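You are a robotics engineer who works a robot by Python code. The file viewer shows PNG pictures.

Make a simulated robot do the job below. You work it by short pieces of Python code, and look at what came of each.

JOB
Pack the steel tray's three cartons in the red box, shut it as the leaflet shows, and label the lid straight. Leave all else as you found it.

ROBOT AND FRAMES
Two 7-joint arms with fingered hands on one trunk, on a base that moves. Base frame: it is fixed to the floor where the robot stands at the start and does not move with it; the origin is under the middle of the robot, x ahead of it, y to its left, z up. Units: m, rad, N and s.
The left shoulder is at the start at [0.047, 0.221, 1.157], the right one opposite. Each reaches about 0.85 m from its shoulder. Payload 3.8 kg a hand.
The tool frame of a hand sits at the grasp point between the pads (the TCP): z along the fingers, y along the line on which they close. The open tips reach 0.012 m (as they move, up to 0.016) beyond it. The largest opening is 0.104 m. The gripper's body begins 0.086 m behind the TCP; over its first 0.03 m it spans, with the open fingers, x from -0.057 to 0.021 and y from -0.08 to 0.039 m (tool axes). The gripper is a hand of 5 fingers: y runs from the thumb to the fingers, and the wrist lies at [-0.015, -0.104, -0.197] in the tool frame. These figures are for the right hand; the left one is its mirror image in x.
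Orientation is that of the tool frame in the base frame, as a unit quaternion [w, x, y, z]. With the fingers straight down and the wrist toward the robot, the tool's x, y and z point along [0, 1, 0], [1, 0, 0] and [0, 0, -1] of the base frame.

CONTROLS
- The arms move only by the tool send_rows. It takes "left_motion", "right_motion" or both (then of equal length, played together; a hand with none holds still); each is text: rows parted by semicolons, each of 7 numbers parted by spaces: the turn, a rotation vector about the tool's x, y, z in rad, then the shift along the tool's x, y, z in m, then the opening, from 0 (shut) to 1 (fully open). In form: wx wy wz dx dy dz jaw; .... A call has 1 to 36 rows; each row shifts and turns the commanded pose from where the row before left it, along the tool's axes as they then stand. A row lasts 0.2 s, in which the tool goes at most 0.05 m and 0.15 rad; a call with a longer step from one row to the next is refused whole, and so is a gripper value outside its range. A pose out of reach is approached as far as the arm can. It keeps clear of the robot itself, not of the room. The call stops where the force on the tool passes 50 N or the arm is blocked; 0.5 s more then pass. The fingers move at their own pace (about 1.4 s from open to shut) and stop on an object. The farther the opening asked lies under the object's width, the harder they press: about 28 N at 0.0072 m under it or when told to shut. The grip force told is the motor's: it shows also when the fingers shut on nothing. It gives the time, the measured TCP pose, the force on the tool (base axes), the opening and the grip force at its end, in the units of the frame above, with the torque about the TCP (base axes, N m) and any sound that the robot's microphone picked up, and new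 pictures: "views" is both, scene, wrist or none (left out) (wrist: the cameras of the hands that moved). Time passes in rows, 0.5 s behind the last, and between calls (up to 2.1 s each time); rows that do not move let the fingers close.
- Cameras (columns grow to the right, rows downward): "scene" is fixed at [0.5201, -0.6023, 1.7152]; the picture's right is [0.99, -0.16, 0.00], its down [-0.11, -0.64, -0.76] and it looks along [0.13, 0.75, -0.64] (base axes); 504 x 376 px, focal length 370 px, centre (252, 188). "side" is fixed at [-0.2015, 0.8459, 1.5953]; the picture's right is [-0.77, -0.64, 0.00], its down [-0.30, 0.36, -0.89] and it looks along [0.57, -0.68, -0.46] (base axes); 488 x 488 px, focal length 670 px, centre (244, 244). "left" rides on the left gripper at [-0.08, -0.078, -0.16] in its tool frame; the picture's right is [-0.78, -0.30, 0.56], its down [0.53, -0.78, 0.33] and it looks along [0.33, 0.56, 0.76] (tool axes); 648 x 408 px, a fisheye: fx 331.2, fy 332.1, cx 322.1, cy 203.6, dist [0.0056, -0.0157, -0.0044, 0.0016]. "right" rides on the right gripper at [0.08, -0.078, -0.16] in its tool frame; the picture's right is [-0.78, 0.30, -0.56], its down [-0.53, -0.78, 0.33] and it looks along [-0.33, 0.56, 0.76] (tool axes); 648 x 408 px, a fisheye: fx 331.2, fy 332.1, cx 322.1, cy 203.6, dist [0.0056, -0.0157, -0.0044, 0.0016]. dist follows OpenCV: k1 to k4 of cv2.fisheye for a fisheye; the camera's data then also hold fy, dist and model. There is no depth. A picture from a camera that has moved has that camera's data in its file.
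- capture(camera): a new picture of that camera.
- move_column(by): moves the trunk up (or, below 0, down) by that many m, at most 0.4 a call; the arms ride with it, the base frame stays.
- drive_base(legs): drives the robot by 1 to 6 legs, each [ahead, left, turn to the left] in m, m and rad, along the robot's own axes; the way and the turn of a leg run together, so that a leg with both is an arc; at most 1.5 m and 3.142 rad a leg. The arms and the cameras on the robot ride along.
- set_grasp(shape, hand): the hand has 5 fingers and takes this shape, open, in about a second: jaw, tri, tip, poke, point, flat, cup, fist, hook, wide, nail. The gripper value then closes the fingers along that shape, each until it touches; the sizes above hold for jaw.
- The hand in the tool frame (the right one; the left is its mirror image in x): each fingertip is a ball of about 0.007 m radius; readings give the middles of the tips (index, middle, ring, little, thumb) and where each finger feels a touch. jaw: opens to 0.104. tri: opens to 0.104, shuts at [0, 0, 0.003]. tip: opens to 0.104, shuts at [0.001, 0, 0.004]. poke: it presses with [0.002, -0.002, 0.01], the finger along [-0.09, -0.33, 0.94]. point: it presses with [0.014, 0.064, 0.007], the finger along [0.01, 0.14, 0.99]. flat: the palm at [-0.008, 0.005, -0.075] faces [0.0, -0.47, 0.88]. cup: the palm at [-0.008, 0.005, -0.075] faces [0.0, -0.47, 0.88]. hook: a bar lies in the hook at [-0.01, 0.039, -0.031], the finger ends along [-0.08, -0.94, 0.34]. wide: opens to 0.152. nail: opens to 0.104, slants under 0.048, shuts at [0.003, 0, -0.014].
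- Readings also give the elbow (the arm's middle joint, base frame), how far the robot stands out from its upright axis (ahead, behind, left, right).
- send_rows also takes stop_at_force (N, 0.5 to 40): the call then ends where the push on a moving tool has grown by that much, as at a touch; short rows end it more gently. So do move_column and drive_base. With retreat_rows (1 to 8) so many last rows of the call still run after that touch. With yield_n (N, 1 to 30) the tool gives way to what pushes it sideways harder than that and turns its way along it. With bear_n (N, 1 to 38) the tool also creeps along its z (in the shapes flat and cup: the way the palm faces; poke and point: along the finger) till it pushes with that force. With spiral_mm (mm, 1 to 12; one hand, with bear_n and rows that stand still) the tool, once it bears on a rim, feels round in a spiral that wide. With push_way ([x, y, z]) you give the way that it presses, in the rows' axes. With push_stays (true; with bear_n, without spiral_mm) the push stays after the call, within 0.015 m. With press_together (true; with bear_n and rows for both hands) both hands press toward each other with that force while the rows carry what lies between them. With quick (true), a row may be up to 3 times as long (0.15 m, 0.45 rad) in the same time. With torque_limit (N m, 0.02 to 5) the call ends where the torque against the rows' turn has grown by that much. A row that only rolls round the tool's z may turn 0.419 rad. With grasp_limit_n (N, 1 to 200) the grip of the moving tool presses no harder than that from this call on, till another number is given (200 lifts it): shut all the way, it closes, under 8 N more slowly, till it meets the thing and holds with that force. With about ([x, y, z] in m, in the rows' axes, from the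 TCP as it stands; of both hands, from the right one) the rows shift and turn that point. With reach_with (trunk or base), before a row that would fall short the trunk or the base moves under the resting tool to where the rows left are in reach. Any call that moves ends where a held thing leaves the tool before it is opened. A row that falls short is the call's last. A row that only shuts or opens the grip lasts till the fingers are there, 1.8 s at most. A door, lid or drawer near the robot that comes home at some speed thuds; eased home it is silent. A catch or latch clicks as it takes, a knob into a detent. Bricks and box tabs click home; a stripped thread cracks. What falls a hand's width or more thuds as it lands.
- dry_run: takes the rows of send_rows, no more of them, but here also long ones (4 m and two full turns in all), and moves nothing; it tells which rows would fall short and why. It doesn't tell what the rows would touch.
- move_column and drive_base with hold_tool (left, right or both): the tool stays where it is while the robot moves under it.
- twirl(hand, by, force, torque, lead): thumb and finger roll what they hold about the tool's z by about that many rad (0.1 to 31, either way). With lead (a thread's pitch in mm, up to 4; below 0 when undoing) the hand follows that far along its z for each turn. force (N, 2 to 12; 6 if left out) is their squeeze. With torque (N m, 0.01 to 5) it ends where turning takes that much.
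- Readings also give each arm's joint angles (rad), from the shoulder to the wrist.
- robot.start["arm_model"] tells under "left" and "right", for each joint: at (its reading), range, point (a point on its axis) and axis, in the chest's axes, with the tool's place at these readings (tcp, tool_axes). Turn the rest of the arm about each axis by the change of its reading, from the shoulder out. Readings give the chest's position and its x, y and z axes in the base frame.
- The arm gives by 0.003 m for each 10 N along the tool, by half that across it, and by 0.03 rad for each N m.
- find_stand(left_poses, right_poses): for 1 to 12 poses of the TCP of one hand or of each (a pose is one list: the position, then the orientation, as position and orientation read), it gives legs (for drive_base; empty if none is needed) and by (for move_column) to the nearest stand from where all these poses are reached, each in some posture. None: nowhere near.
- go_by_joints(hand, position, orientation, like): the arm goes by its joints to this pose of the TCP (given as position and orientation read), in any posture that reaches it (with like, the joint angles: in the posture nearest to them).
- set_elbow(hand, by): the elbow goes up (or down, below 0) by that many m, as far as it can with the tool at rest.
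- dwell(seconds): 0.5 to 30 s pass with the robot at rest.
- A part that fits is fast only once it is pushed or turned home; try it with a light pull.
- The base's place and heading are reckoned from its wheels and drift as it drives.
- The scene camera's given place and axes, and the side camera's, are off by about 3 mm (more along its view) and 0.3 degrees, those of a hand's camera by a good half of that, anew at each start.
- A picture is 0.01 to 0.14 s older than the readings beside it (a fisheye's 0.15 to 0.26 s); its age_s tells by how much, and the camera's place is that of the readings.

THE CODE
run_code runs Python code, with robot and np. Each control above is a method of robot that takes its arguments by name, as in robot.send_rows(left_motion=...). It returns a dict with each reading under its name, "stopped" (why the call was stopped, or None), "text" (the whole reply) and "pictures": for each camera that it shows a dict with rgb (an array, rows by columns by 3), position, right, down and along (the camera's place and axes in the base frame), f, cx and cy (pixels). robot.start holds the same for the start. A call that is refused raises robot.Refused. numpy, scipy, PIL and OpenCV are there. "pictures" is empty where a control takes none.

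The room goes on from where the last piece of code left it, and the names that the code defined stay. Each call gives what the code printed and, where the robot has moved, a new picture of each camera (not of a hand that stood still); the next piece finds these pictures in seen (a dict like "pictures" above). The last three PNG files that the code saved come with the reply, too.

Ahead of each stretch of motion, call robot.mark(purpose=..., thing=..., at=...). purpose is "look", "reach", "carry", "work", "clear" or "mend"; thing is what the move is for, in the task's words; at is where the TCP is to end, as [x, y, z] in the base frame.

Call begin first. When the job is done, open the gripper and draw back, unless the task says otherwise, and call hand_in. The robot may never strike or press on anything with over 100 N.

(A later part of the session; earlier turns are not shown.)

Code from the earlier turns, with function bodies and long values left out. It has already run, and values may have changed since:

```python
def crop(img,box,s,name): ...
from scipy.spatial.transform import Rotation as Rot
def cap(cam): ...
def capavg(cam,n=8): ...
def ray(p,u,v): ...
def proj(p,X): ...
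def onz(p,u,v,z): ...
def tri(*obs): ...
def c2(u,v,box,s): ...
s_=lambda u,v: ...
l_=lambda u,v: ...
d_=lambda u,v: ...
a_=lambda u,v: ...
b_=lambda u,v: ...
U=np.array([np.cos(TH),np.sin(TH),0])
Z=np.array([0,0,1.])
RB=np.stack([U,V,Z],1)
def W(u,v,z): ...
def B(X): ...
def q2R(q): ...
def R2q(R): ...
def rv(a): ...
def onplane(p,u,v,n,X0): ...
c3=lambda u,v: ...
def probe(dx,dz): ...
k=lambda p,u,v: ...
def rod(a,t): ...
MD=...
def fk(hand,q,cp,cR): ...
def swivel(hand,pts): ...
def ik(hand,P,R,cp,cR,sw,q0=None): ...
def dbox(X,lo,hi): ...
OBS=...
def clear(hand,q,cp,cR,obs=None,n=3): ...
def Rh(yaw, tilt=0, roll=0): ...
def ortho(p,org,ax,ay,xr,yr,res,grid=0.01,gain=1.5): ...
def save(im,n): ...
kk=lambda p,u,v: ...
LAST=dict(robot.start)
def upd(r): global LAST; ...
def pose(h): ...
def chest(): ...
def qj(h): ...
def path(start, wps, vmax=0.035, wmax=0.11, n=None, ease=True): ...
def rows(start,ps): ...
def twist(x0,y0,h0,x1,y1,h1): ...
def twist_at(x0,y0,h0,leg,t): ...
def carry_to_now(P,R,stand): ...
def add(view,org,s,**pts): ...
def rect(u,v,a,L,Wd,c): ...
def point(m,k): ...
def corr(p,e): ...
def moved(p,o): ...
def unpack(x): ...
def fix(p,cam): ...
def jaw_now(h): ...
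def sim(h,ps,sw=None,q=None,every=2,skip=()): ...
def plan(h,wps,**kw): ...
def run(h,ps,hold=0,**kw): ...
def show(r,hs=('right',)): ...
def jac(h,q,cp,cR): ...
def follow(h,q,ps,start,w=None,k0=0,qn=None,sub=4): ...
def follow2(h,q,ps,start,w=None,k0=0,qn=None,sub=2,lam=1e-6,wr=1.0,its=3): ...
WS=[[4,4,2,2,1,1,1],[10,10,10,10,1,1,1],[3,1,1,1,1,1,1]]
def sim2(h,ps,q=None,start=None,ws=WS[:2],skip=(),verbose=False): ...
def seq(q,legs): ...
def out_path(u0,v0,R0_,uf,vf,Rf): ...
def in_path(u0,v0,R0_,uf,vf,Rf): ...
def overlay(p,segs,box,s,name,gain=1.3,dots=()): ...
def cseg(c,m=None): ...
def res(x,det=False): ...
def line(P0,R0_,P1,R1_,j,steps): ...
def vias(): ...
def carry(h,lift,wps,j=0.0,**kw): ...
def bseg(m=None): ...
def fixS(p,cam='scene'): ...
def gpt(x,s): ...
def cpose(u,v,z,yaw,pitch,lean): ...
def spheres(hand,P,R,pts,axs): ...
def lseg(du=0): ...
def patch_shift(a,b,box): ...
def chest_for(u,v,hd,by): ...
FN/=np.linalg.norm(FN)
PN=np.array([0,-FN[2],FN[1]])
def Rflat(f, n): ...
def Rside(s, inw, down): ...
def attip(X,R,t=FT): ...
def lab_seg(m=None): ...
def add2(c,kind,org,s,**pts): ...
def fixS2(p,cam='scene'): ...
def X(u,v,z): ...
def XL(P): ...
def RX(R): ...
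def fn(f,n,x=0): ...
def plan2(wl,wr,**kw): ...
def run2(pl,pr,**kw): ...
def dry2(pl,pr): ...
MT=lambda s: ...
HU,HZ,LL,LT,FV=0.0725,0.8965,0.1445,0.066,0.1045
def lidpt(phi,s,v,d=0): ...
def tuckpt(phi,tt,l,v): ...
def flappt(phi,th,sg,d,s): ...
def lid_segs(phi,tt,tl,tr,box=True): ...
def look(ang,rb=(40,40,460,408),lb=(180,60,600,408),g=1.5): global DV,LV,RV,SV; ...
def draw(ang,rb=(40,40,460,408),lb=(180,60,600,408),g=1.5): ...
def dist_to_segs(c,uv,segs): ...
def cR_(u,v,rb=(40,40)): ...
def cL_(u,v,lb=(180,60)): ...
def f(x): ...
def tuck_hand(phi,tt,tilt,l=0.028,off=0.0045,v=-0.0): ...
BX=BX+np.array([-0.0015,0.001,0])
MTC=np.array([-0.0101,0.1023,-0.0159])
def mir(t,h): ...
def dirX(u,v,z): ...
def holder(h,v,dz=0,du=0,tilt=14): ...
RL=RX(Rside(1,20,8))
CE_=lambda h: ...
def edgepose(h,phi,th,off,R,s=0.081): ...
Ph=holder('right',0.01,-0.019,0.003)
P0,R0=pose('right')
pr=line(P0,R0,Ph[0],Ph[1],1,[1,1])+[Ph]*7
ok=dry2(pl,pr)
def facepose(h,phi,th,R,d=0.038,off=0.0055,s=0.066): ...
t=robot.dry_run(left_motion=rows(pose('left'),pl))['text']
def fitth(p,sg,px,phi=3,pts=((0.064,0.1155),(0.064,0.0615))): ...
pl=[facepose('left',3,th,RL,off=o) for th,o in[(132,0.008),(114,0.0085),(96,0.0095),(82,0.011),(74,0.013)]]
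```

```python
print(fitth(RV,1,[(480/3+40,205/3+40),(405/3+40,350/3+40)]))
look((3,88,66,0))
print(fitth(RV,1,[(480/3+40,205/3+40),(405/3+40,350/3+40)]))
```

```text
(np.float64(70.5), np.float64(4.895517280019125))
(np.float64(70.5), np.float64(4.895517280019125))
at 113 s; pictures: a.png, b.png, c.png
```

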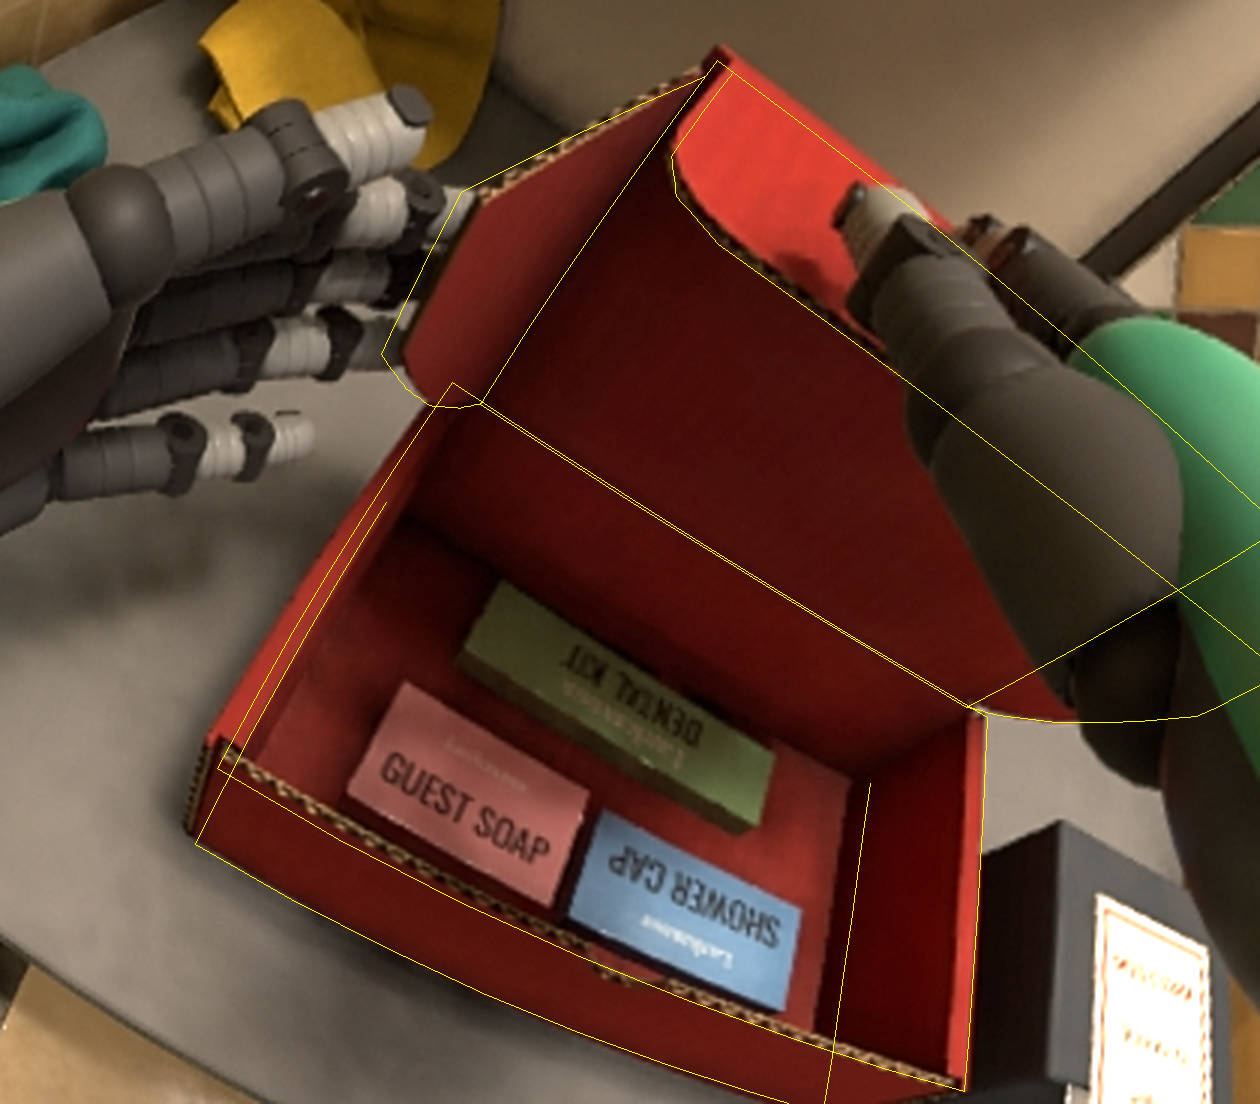

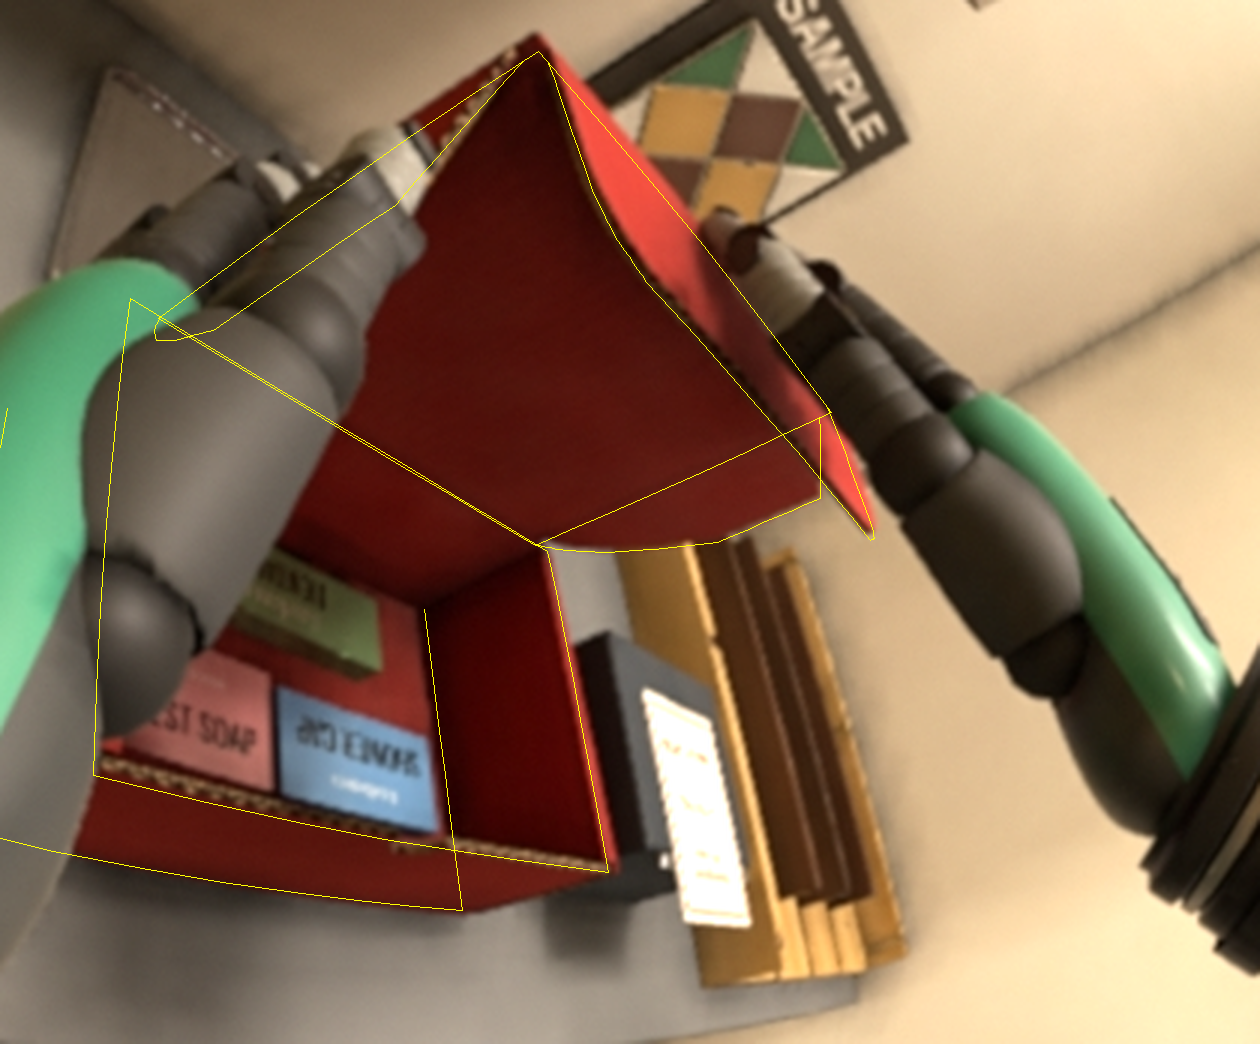

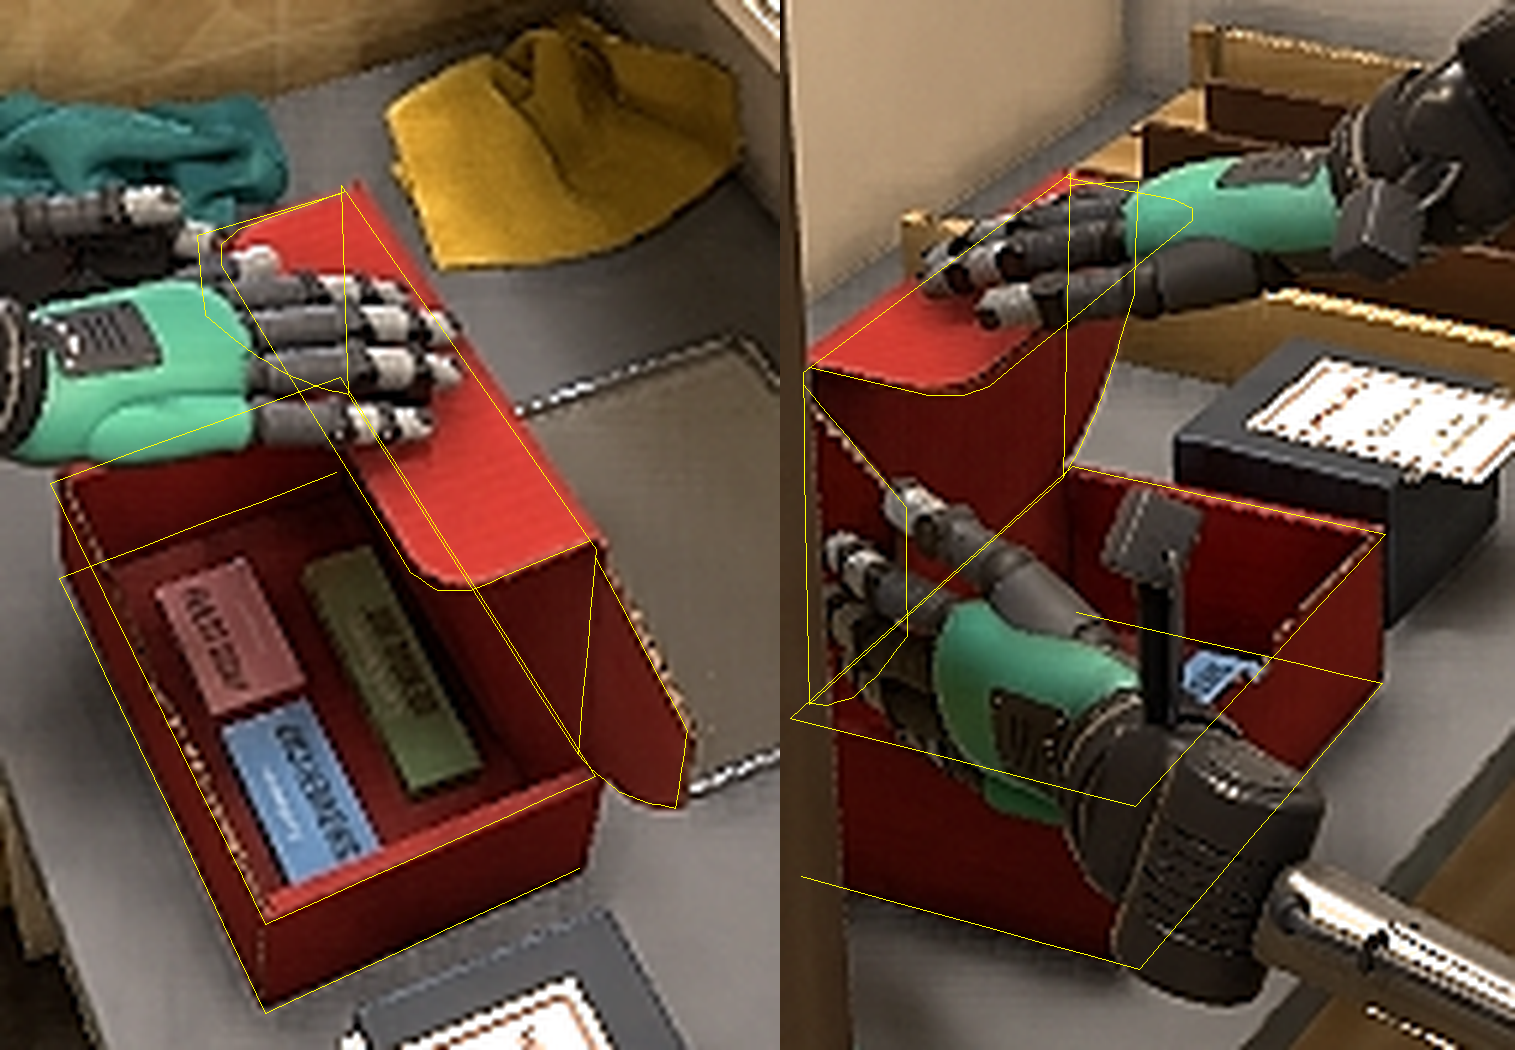

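```python
pl=[facepose('left',3,th,RL,off=o) for th,o in[(86,0.006),(106,0.0055),(126,0.0055),(144,0.0055),(158,0.0055),(168,0.0055),(173,0.0055)]]
sim2('left',pl,skip=('lid','flap','flap2'))
t=robot.dry_run(left_motion=rows(pose('left'),pl))['text']; print(t.split('\n')[0])
if t.startswith('every'):
    robot.mark(purpose='work',thing='left side flap of the red box',at=[float(x) for x in pl[-1][0]])
    r=run('left',pl)
    print(np.array(r['right_force'])@RB)
    P,R=pose('left'); print([XL(P+R@np.array(t)).round(4) for t in LAST['left_fingertips']])
    look((2,88,170,0))
```

```text
sim left sw 21 17 21 17 q2max 0.3 q4 1.7 1.79 q6 -0.73 miss 0.0 [(0.03, 'sideL', 'fing', 1), (0.031, 'sideL', 'palm', 3), (0.034, 'front', 'fing', 1)]
  sim left sw 21 16 21 16 q2max 0.29 q4 1.7 1.79 q6 -0.73 miss 0.0 [(0.03, 'sideL', 'fing', 1), (0.031, 'sideL', 'palm', 3), (0.034, 'front', 'fing', 1)]
every row is in reach
t 115.0 stopped None
  | left joints allow a turn about the tool's z of: [1.745, -2.793]
left B [-0.0419  0.0363  0.9843] F [-1.7  0.2 -0.8] gap 0.0962 grip 0.0 sw 16 elbow [-0.5    0.258  0.963] q [ 0.14  0.22 -0.14  1.7   1.35 -0.67  0.53]
   clear [(0.032, 'sideL', 'palm'), (0.038, 'front', 'palm'), (0.05, 'flap', 'fing')]
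    {'left_touch': [None, [0.0064, 0.1126, -0.0157], None, None, None]}
   err [-0.     -0.0003  0.0009] [-0.003 -0.001  0.006]
[ 0.3423 -0.2879 12.1   ]
[array([0.0537, 0.0749, 0.986 ]), array([0.0606, 0.0687, 0.9612]), array([0.0511, 0.0756, 0.9404]), array([0.0216, 0.0823, 0.923 ]), array([0.0165, 0.0898, 1.0193])]
at 115 s; pictures: scene, right, left, side, a.png, b.png, c.png
```

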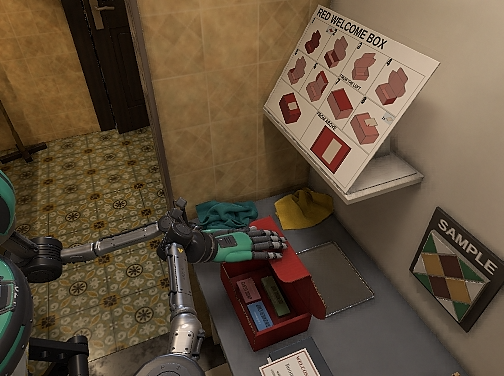

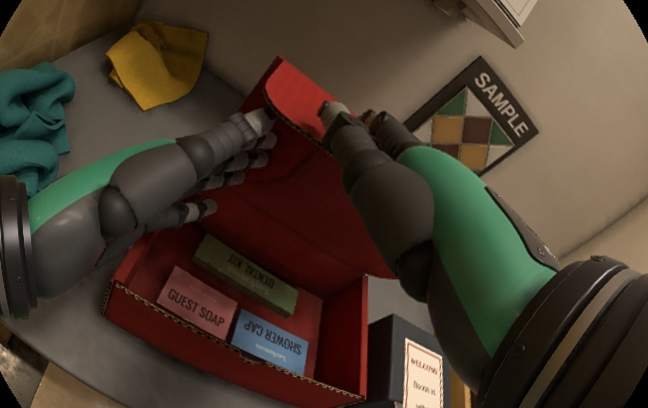

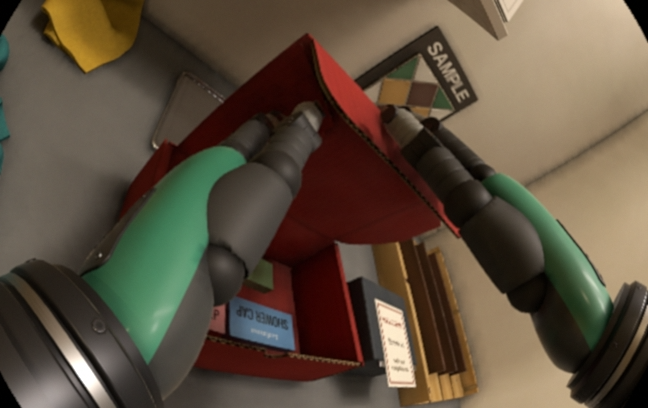

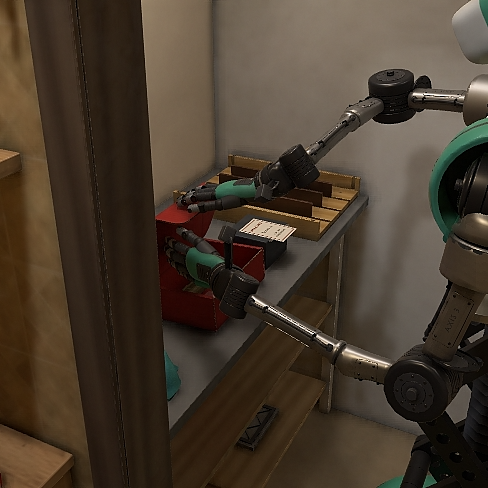

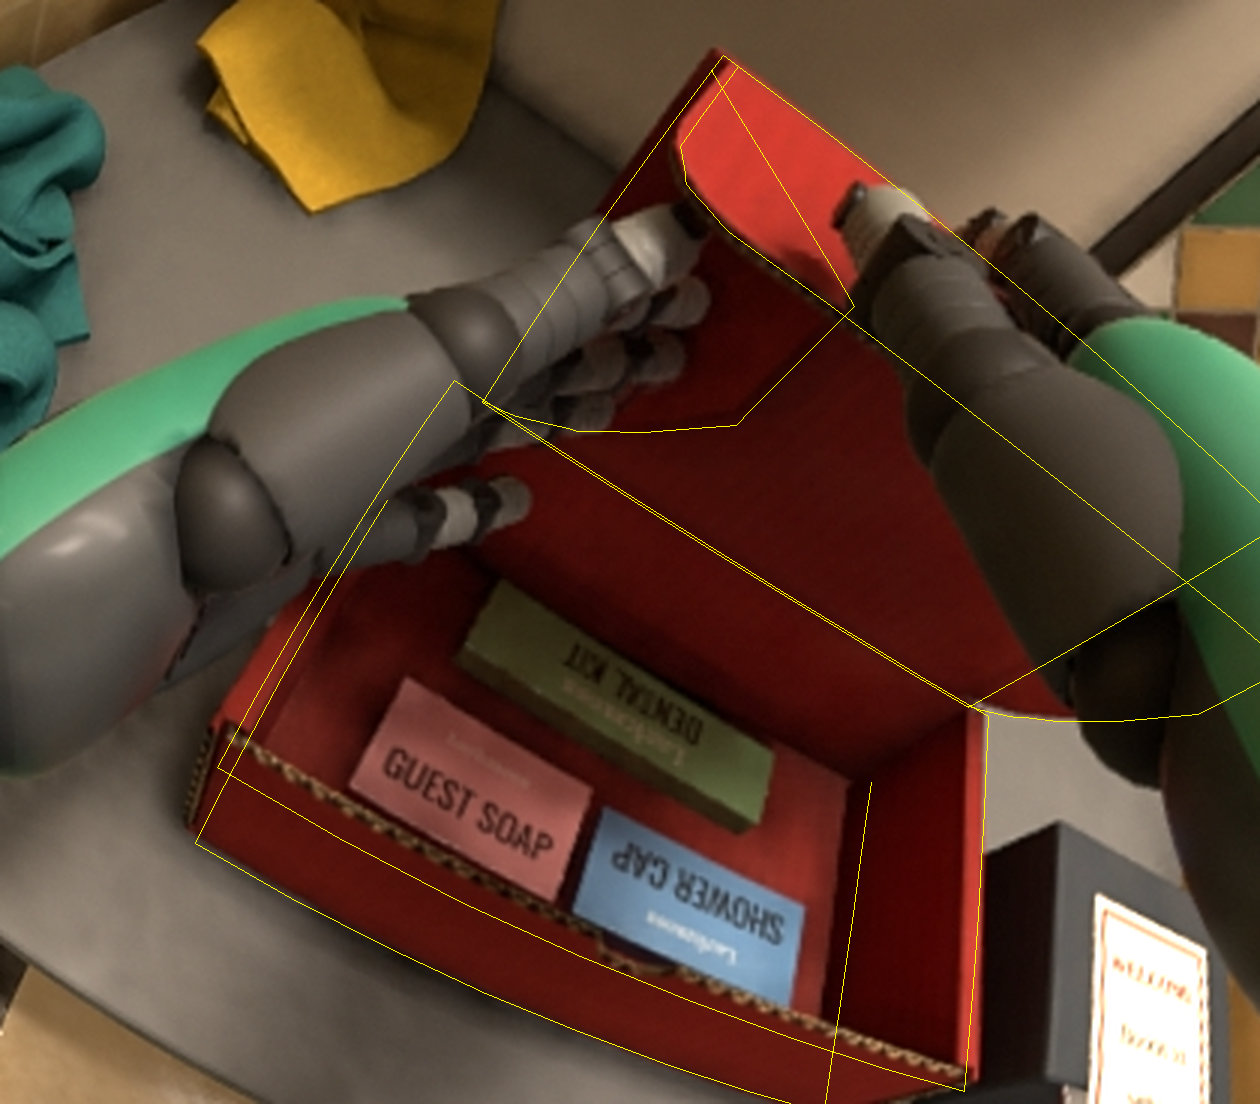

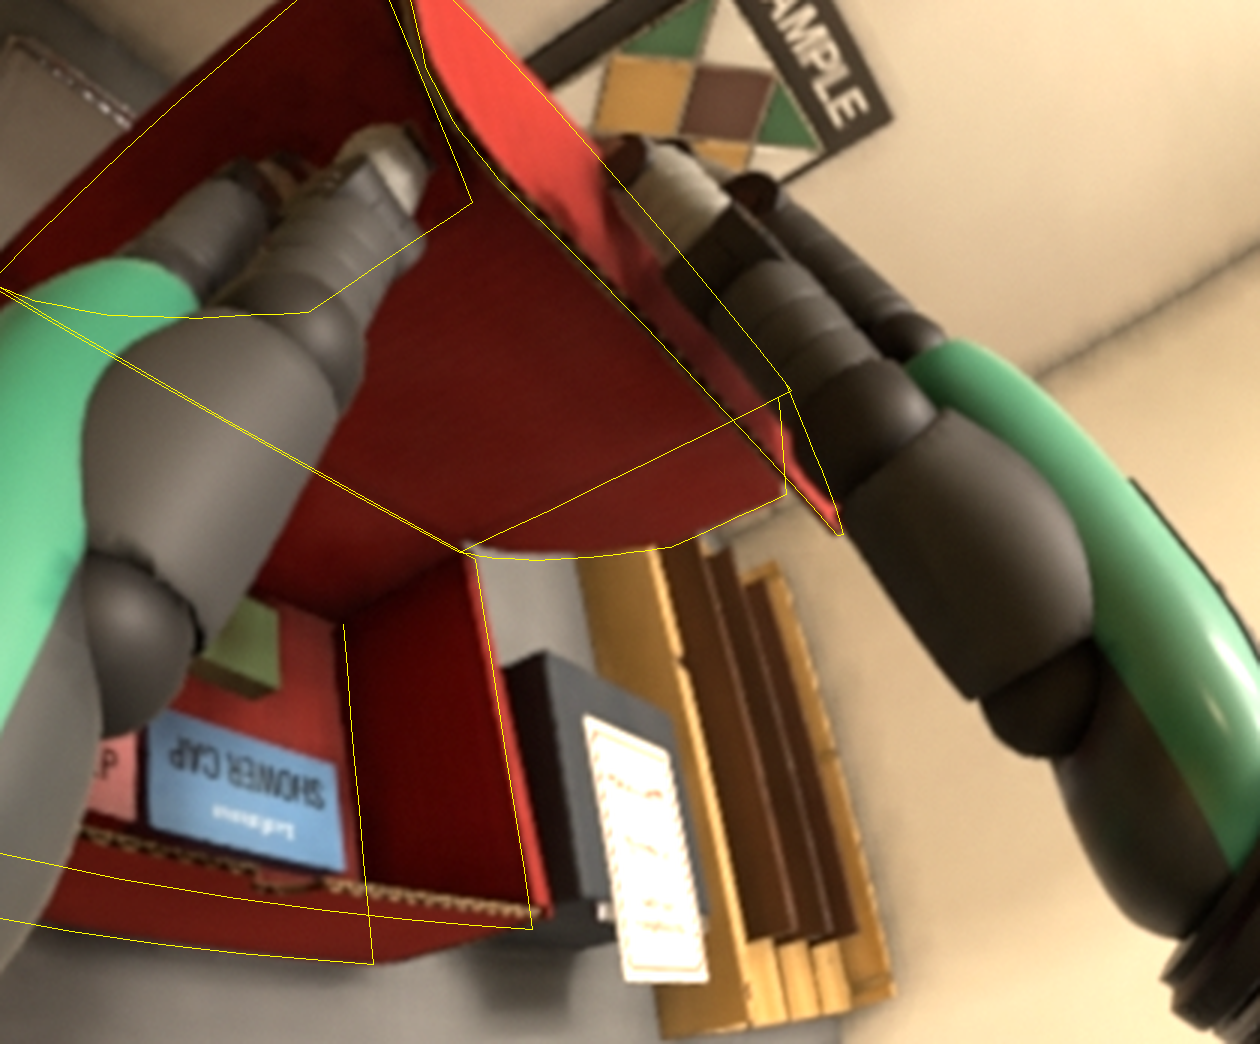

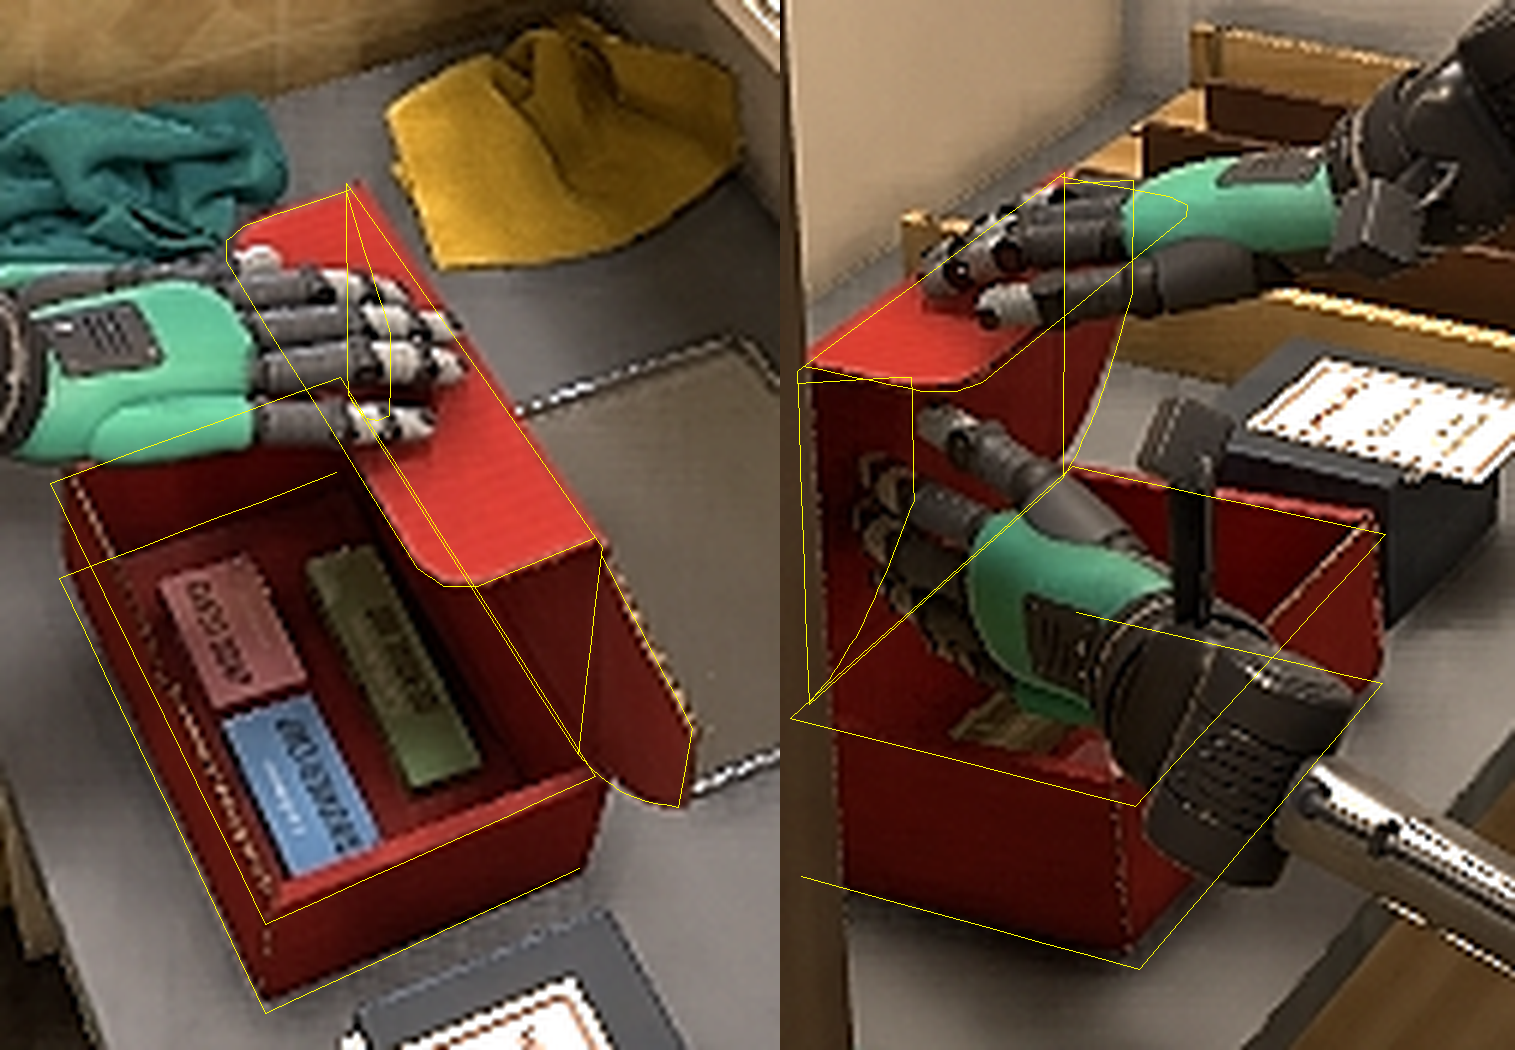

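```python
pl=[facepose('left',3,th,RL,off=o,d=d) for th,o,d in[(166,0.006,0.038),(154,0.007,0.038),(136,0.008,0.038),(116,0.009,0.039),(96,0.012,0.042),(86,0.016,0.048)]]
robot.mark(purpose='clear',thing='left side flap of the red box',at=[float(x) for x in pl[-1][0]])
r=run('left',pl)
print(np.array(r['right_force'])@RB)
look((3,88,88,0))
```

```text
t 116.9 stopped None
  | left joints allow a turn about the tool's z of: [2.094, -3.142]
left B [-0.0791  0.0929  0.9801] F [-0.5  0.1 -0.5] gap 0.0962 grip 0.1 sw 22 elbow [-0.542  0.286  0.964] q [ 0.    0.31 -0.01  1.8   1.51 -0.74  0.44]
   clear [(0.034, 'sideL', 'fing'), (0.036, 'front', 'fing'), (0.054, 'cloth', 'palm')]
   err [ 0.0008  0.0009 -0.0014] [ 0.001 -0.004 -0.004]
[-1.5558  0.3735 13.2   ]
at 117 s; pictures: scene, left, side, a.png, b.png, c.png
```

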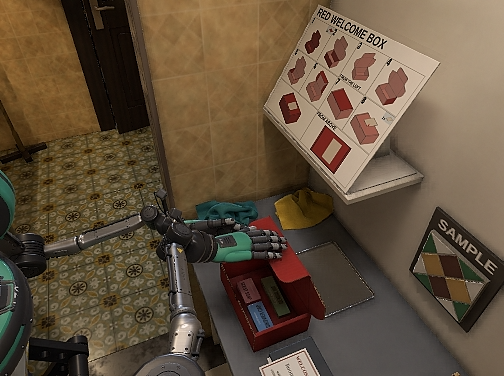

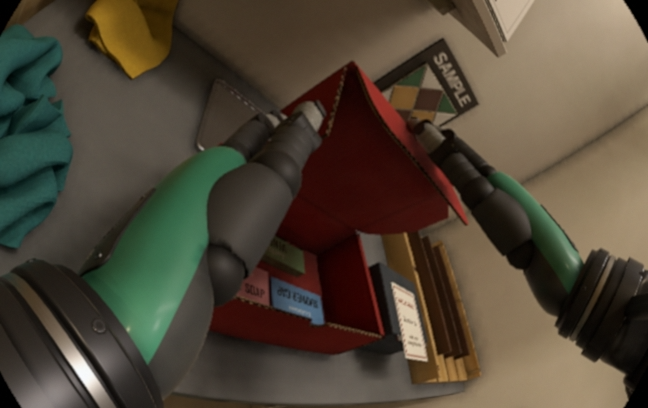

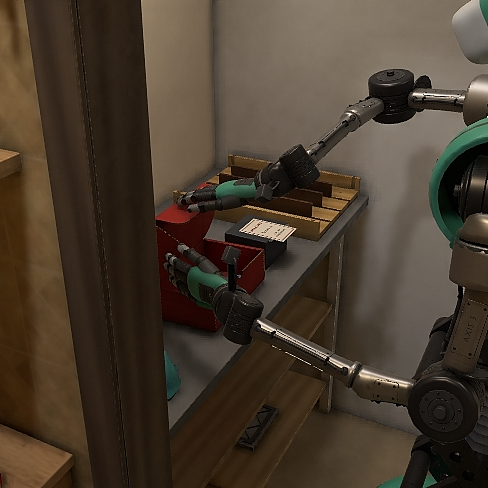

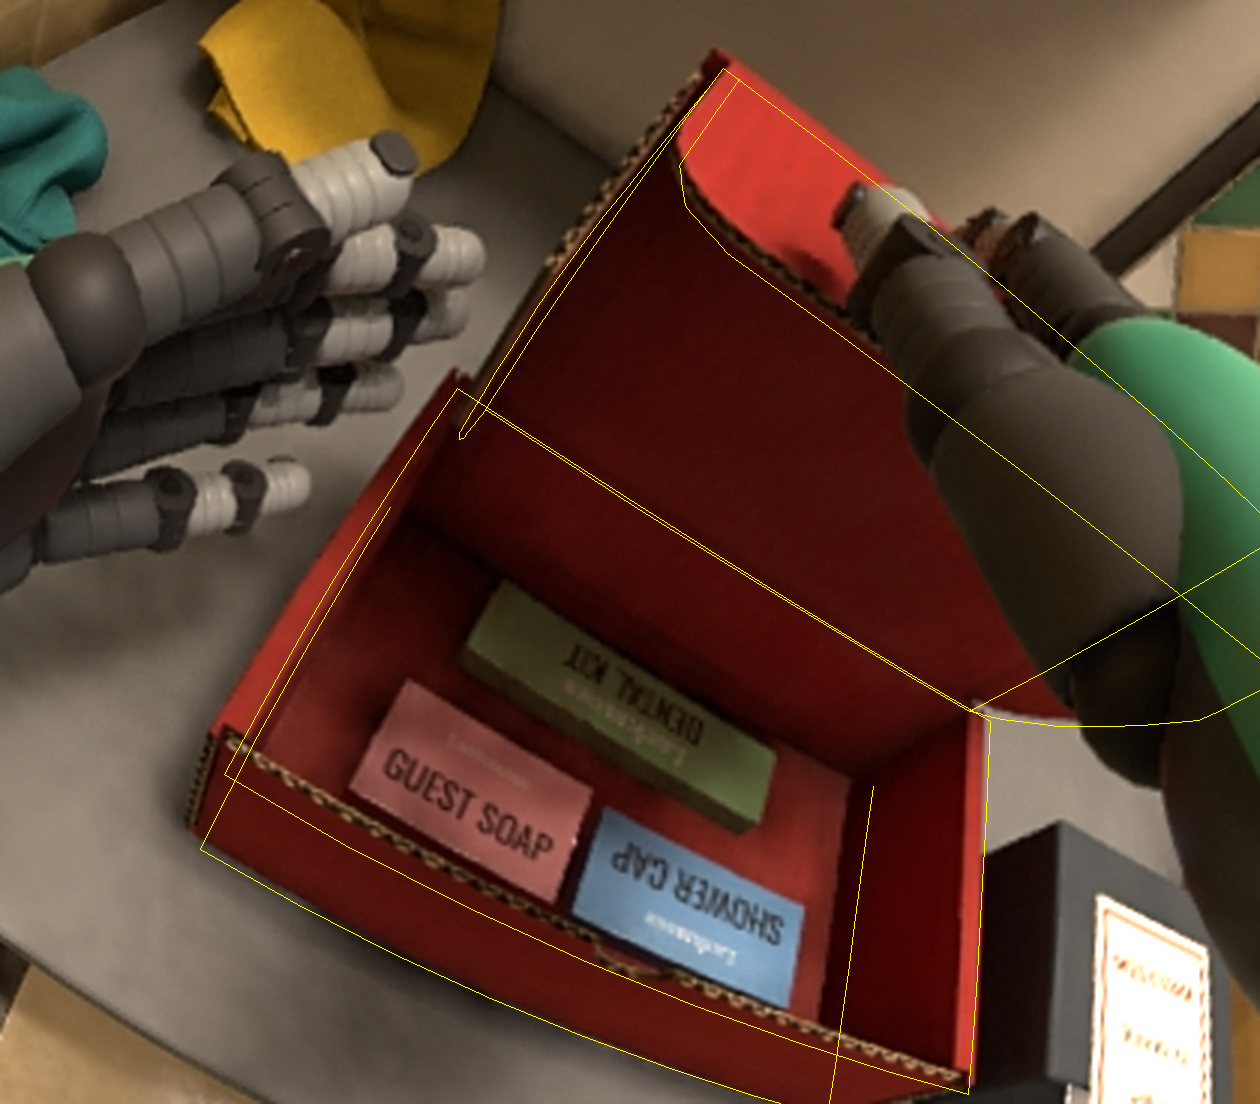

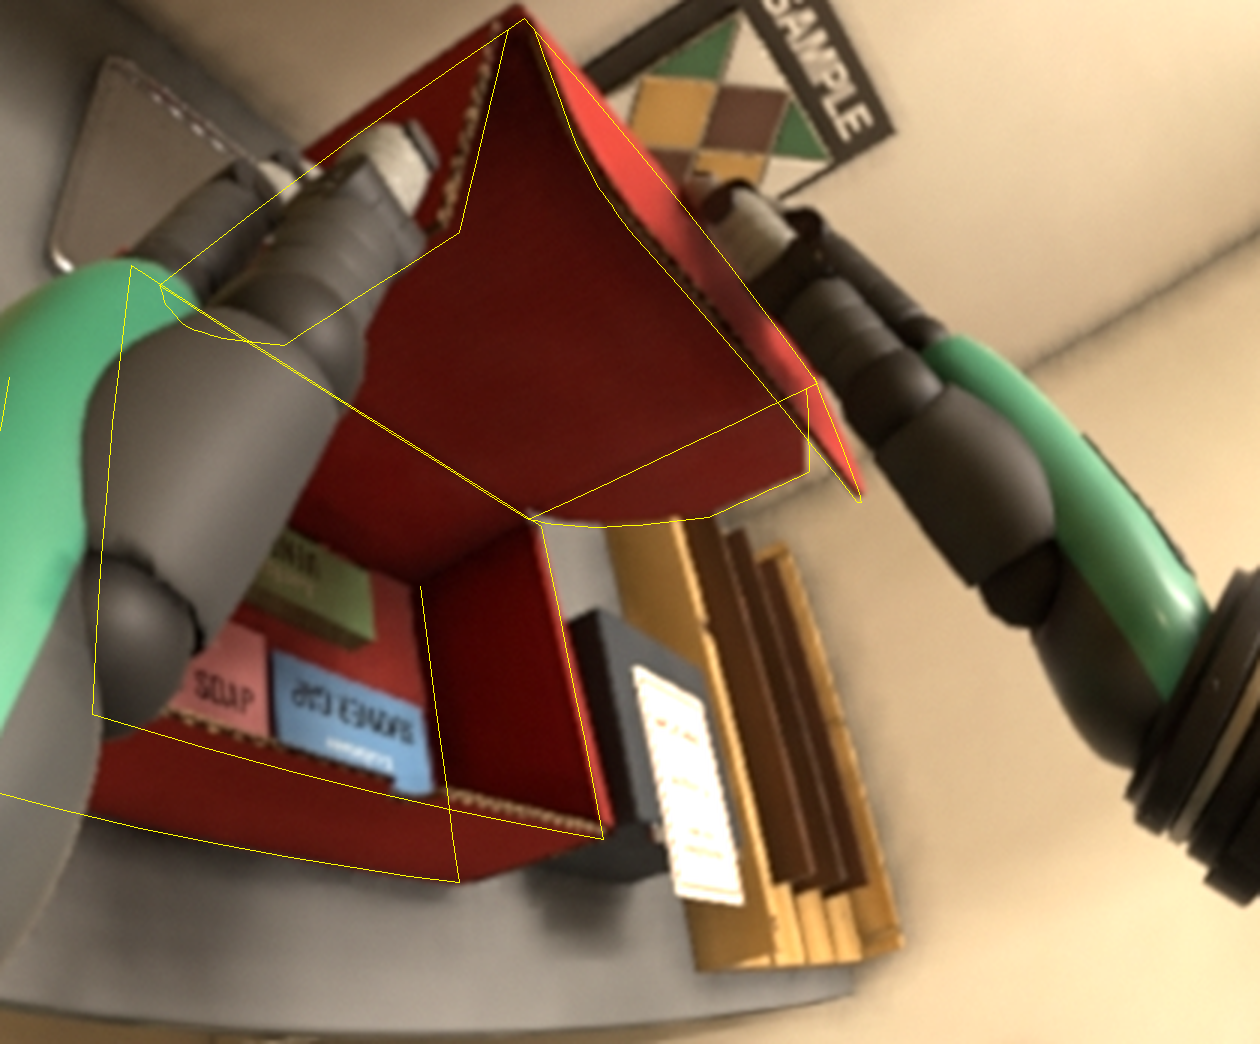

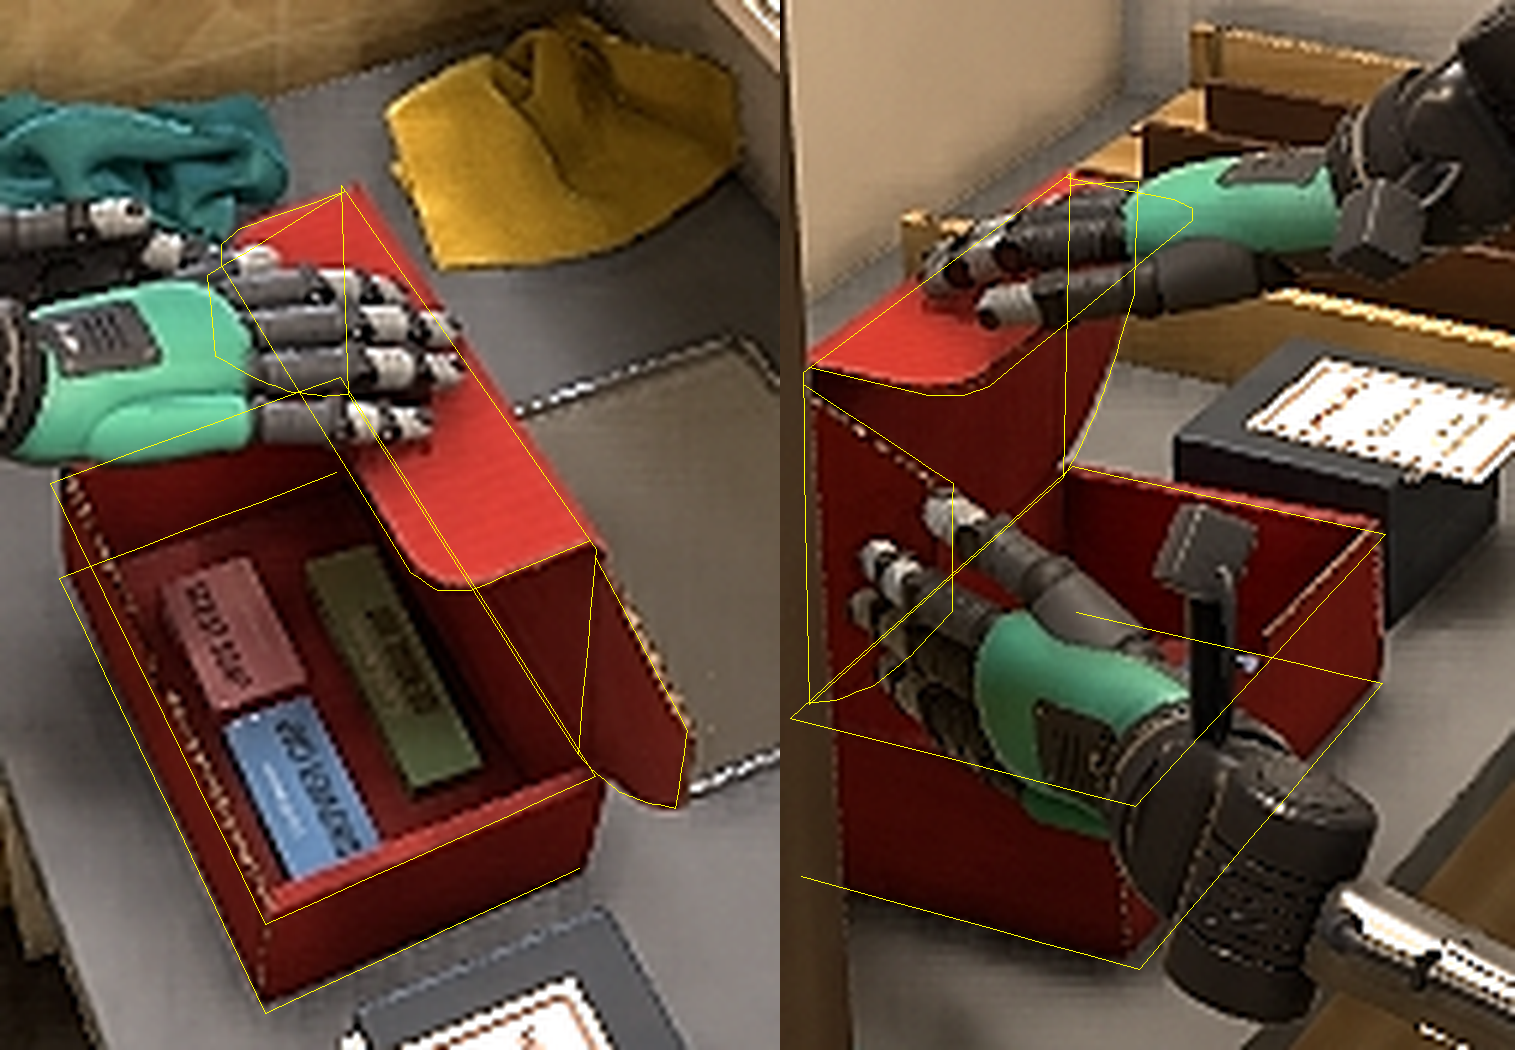

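```python
for h in ['left','right']:
    print(h,[np.round(j['range'],2).tolist() for j in robot.start['arm_model'][h]['joints']] if 'joints' in robot.start['arm_model'][h] else robot.start['arm_model'][h].keys())
def Rside2(s,inw,down,roll):
    R=Rside(s,inw,down); f=R@FN
    return rv(f*np.radians(90-roll)*s)@R
for roll in [0,45,90]: print(roll,(RB.T@Rside2(-1,20,8,roll)@PN).round(2))
```

```text
left dict_keys(['at', 'range', 'point', 'axis', 'slides', 'tcp', 'tool_axes'])
right dict_keys(['at', 'range', 'point', 'axis', 'slides', 'tcp', 'tool_axes'])
0 [-0.13 -0.05 -0.99]
45 [-0.33  0.63 -0.7 ]
90 [-0.34  0.94 -0.  ]
at 117 s; pictures: none, as the robot has not moved
```

```python
for h in ['left','right']: print(h,MD[h]['rng'].round(2).tolist())
OBS0=dict(OBS)
for roll in [0,20,35,50,65,90]:
    R=RX(Rside2(-1,20,8,roll))
    Pe=edgepose('right',3,0,0.014,R)
    P0,R0=pose('right')
    ps=plan('right',[(P0+Z*0.03-U*0.01,R0,1),(W(-0.07,-0.12,1.05),rv(Rot.from_matrix(R@R0.T).as_rotvec()*0.6)@R0,1),Pe])
    print('roll',roll,len(ps)); q=sim2('right',ps,skip=('lid','flap','flap2')); print('    q',q.round(2))
    ps2=[edgepose('right',3,t,-0.004,R) for t in(0,15,30,45)]+[facepose('right',3,t,R) for t in(66,90,115,140,170)]
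    q2=sim2('right',ps2,q=q,start=ps[-1],ws=WS[:1],skip=('lid','flap','flap2')); print('    q',q2.round(2))
```

```text
left [[-1.15, 2.97], [-0.4, 2.57], [-2.57, 2.57], [0.03, 2.51], [-2.86, 2.86], [-2.01, 2.01], [-3.0, 3.0]]
right [[-1.15, 2.97], [-0.4, 2.57], [-2.57, 2.57], [0.03, 2.51], [-2.86, 2.86], [-2.01, 2.01], [-3.0, 3.0]]
roll 0 11
  sim right sw 93 93 101 101 q2max 1.06 q4 1.74 2.17 q6 -1.39 miss 0.0 [(0.055, 'disp', 'thumb', 10), (0.094, 'sideR', 'fing', 10), (0.106, 'sideR', 'thumb', 9)]
  sim right sw 93 93 100 100 q2max 1.06 q4 1.74 2.17 q6 -1.38 miss 0.0 [(0.055, 'disp', 'thumb', 10), (0.094, 'sideR', 'fing', 10), (0.106, 'sideR', 'thumb', 9)]
    q [ 1.51  0.95 -1.87  1.74  0.43 -0.45  1.22]
  sim right sw 101 96 101 96 q2max 1.01 q4 1.72 1.95 q6 -0.72 miss 0.0 [(0.024, 'disp', 'thumb', 4), (0.026, 'front', 'thumb', 7), (0.026, 'sideR', 'thumb', 7)]
    q [ 1.4   0.77 -1.85  1.83  0.18 -0.71  1.47]
roll 20 11
  sim right sw 93 93 101 101 q2max 1.1 q4 1.68 2.16 q6 -1.39 miss 0.0 [(0.056, 'disp', 'thumb', 10), (0.094, 'sideR', 'thumb', 10), (0.134, 'wallR', 'elbow', 7)]
  sim right sw 93 93 101 101 q2max 1.1 q4 1.68 2.16 q6 -1.38 miss 0.0 [(0.056, 'disp', 'thumb', 10), (0.094, 'sideR', 'thumb', 10), (0.134, 'wallR', 'elbow', 7)]
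    q [ 1.48  0.98 -1.86  1.68  0.63 -0.23  1.31]
  sim right sw 101 92 101 92 q2max 1.04 q4 1.67 1.92 q6 -0.52 miss 0.0 [(0.031, 'disp', 'thumb', 4), (0.032, 'front', 'thumb', 7), (0.032, 'sideR', 'thumb', 7)]
    q [ 1.29  0.82 -1.73  1.81  0.21 -0.52  1.67]
roll 35 10
  sim right sw 93 92 104 104 q2max 1.13 q4 1.62 2.15 q6 -1.38 miss 0.0 [(0.052, 'disp', 'fing', 9), (0.092, 'sideR', 'thumb', 9), (0.13, 'wallR', 'elbow', 6)]
  sim right sw 93 93 103 103 q2max 1.13 q4 1.62 2.15 q6 -1.38 miss 0.0 [(0.052, 'disp', 'fing', 9), (0.092, 'sideR', 'thumb', 9), (0.13, 'wallR', 'elbow', 6)]
    q [ 1.49  0.97 -1.91  1.62  0.83 -0.06  1.35]
  sim right sw 100 86 100 86 q2max 1.06 q4 1.63 1.89 q6 -0.39 miss 0.0 [(0.029, 'disp', 'fing', 4), (0.033, 'sideR', 'fing', 7), (0.039, 'front', 'thumb', 7)]
    q [ 1.12  0.85 -1.54  1.79  0.28 -0.39  1.71]
roll 50 11
  sim right sw 93 92 109 109 q2max 1.15 q4 1.57 2.14 q6 -1.39 miss 0.0 [(0.043, 'disp', 'fing', 10), (0.092, 'sideR', 'thumb', 10), (0.101, 'sideR', 'fing', 9)]
  sim right sw 93 93 109 109 q2max 1.14 q4 1.57 2.14 q6 -1.38 miss 0.0 [(0.043, 'disp', 'fing', 10), (0.092, 'sideR', 'thumb', 10), (0.101, 'sideR', 'fing', 9)]
    q [ 1.53  0.95 -2.01  1.57  0.9   0.13  1.54]
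  sim right sw 105 73 105 73 q2max 1.05 q4 1.58 1.86 q6 -0.3 miss 0.0 [(0.025, 'disp', 'fing', 4), (0.028, 'sideR', 'fing', 7), (0.044, 'front', 'fing', 6)]
    q [ 0.83  0.82 -1.21  1.75  0.55 -0.3   1.48]
roll 65 13
  sim right sw 93 92 107 107 q2max 1.17 q4 1.52 2.14 q6 -1.39 miss 0.0 [(0.036, 'disp', 'fing', 12), (0.079, 'rack', 'flange', 12), (0.093, 'sideR', 'fing', 11)]
  sim right sw 93 93 105 105 q2max 1.17 q4 1.52 2.14 q6 -1.38 miss 0.0 [(0.036, 'disp', 'fing', 12), (0.079, 'rack', 'flange', 12), (0.093, 'sideR', 'fing', 11)]
    q [ 1.43  0.95 -1.93  1.52  0.81  0.26  1.82]
  sim right sw 105 92 105 94 q2max 1.04 q4 1.54 1.82 q6 0.09 miss 0.0 [(0.024, 'disp', 'fing', 4), (0.027, 'sideR', 'fing', 6), (0.036, 'disp', 'palm', 6)]
    q [ 1.22  0.85 -1.72  1.72  2.32  0.19  0.18]
roll 90 16
  sim right sw 93 91 95 94 q2max 1.19 q4 1.45 2.13 q6 -1.39 miss 0.0 [(0.03, 'disp', 'palm', 15), (0.039, 'disp', 'fing', 14), (0.05, 'rack', 'wrist', 15)]
  sim right sw 93 88 97 88 q2max 1.19 q4 1.45 2.13 q6 -1.38 miss 0.0 [(0.03, 'disp', 'palm', 15), (0.039, 'disp', 'fing', 14), (0.046, 'rack', 'wrist', 15)]
    q [ 1.06  0.94 -1.51  1.45  0.58  0.39  2.26]
  sim right sw 92 75 92 75 q2max 1.01 q4 1.49 1.76 q6 0.12 miss 0.0 [(0.027, 'disp', 'palm', 4), (0.03, 'sideR', 'fing', 6), (0.031, 'sideR', 'palm', 7)]
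    q [ 0.79  0.81 -1.24  1.67  1.18  0.12  1.45]
at 117 s; pictures: none, as the robot has not moved
```

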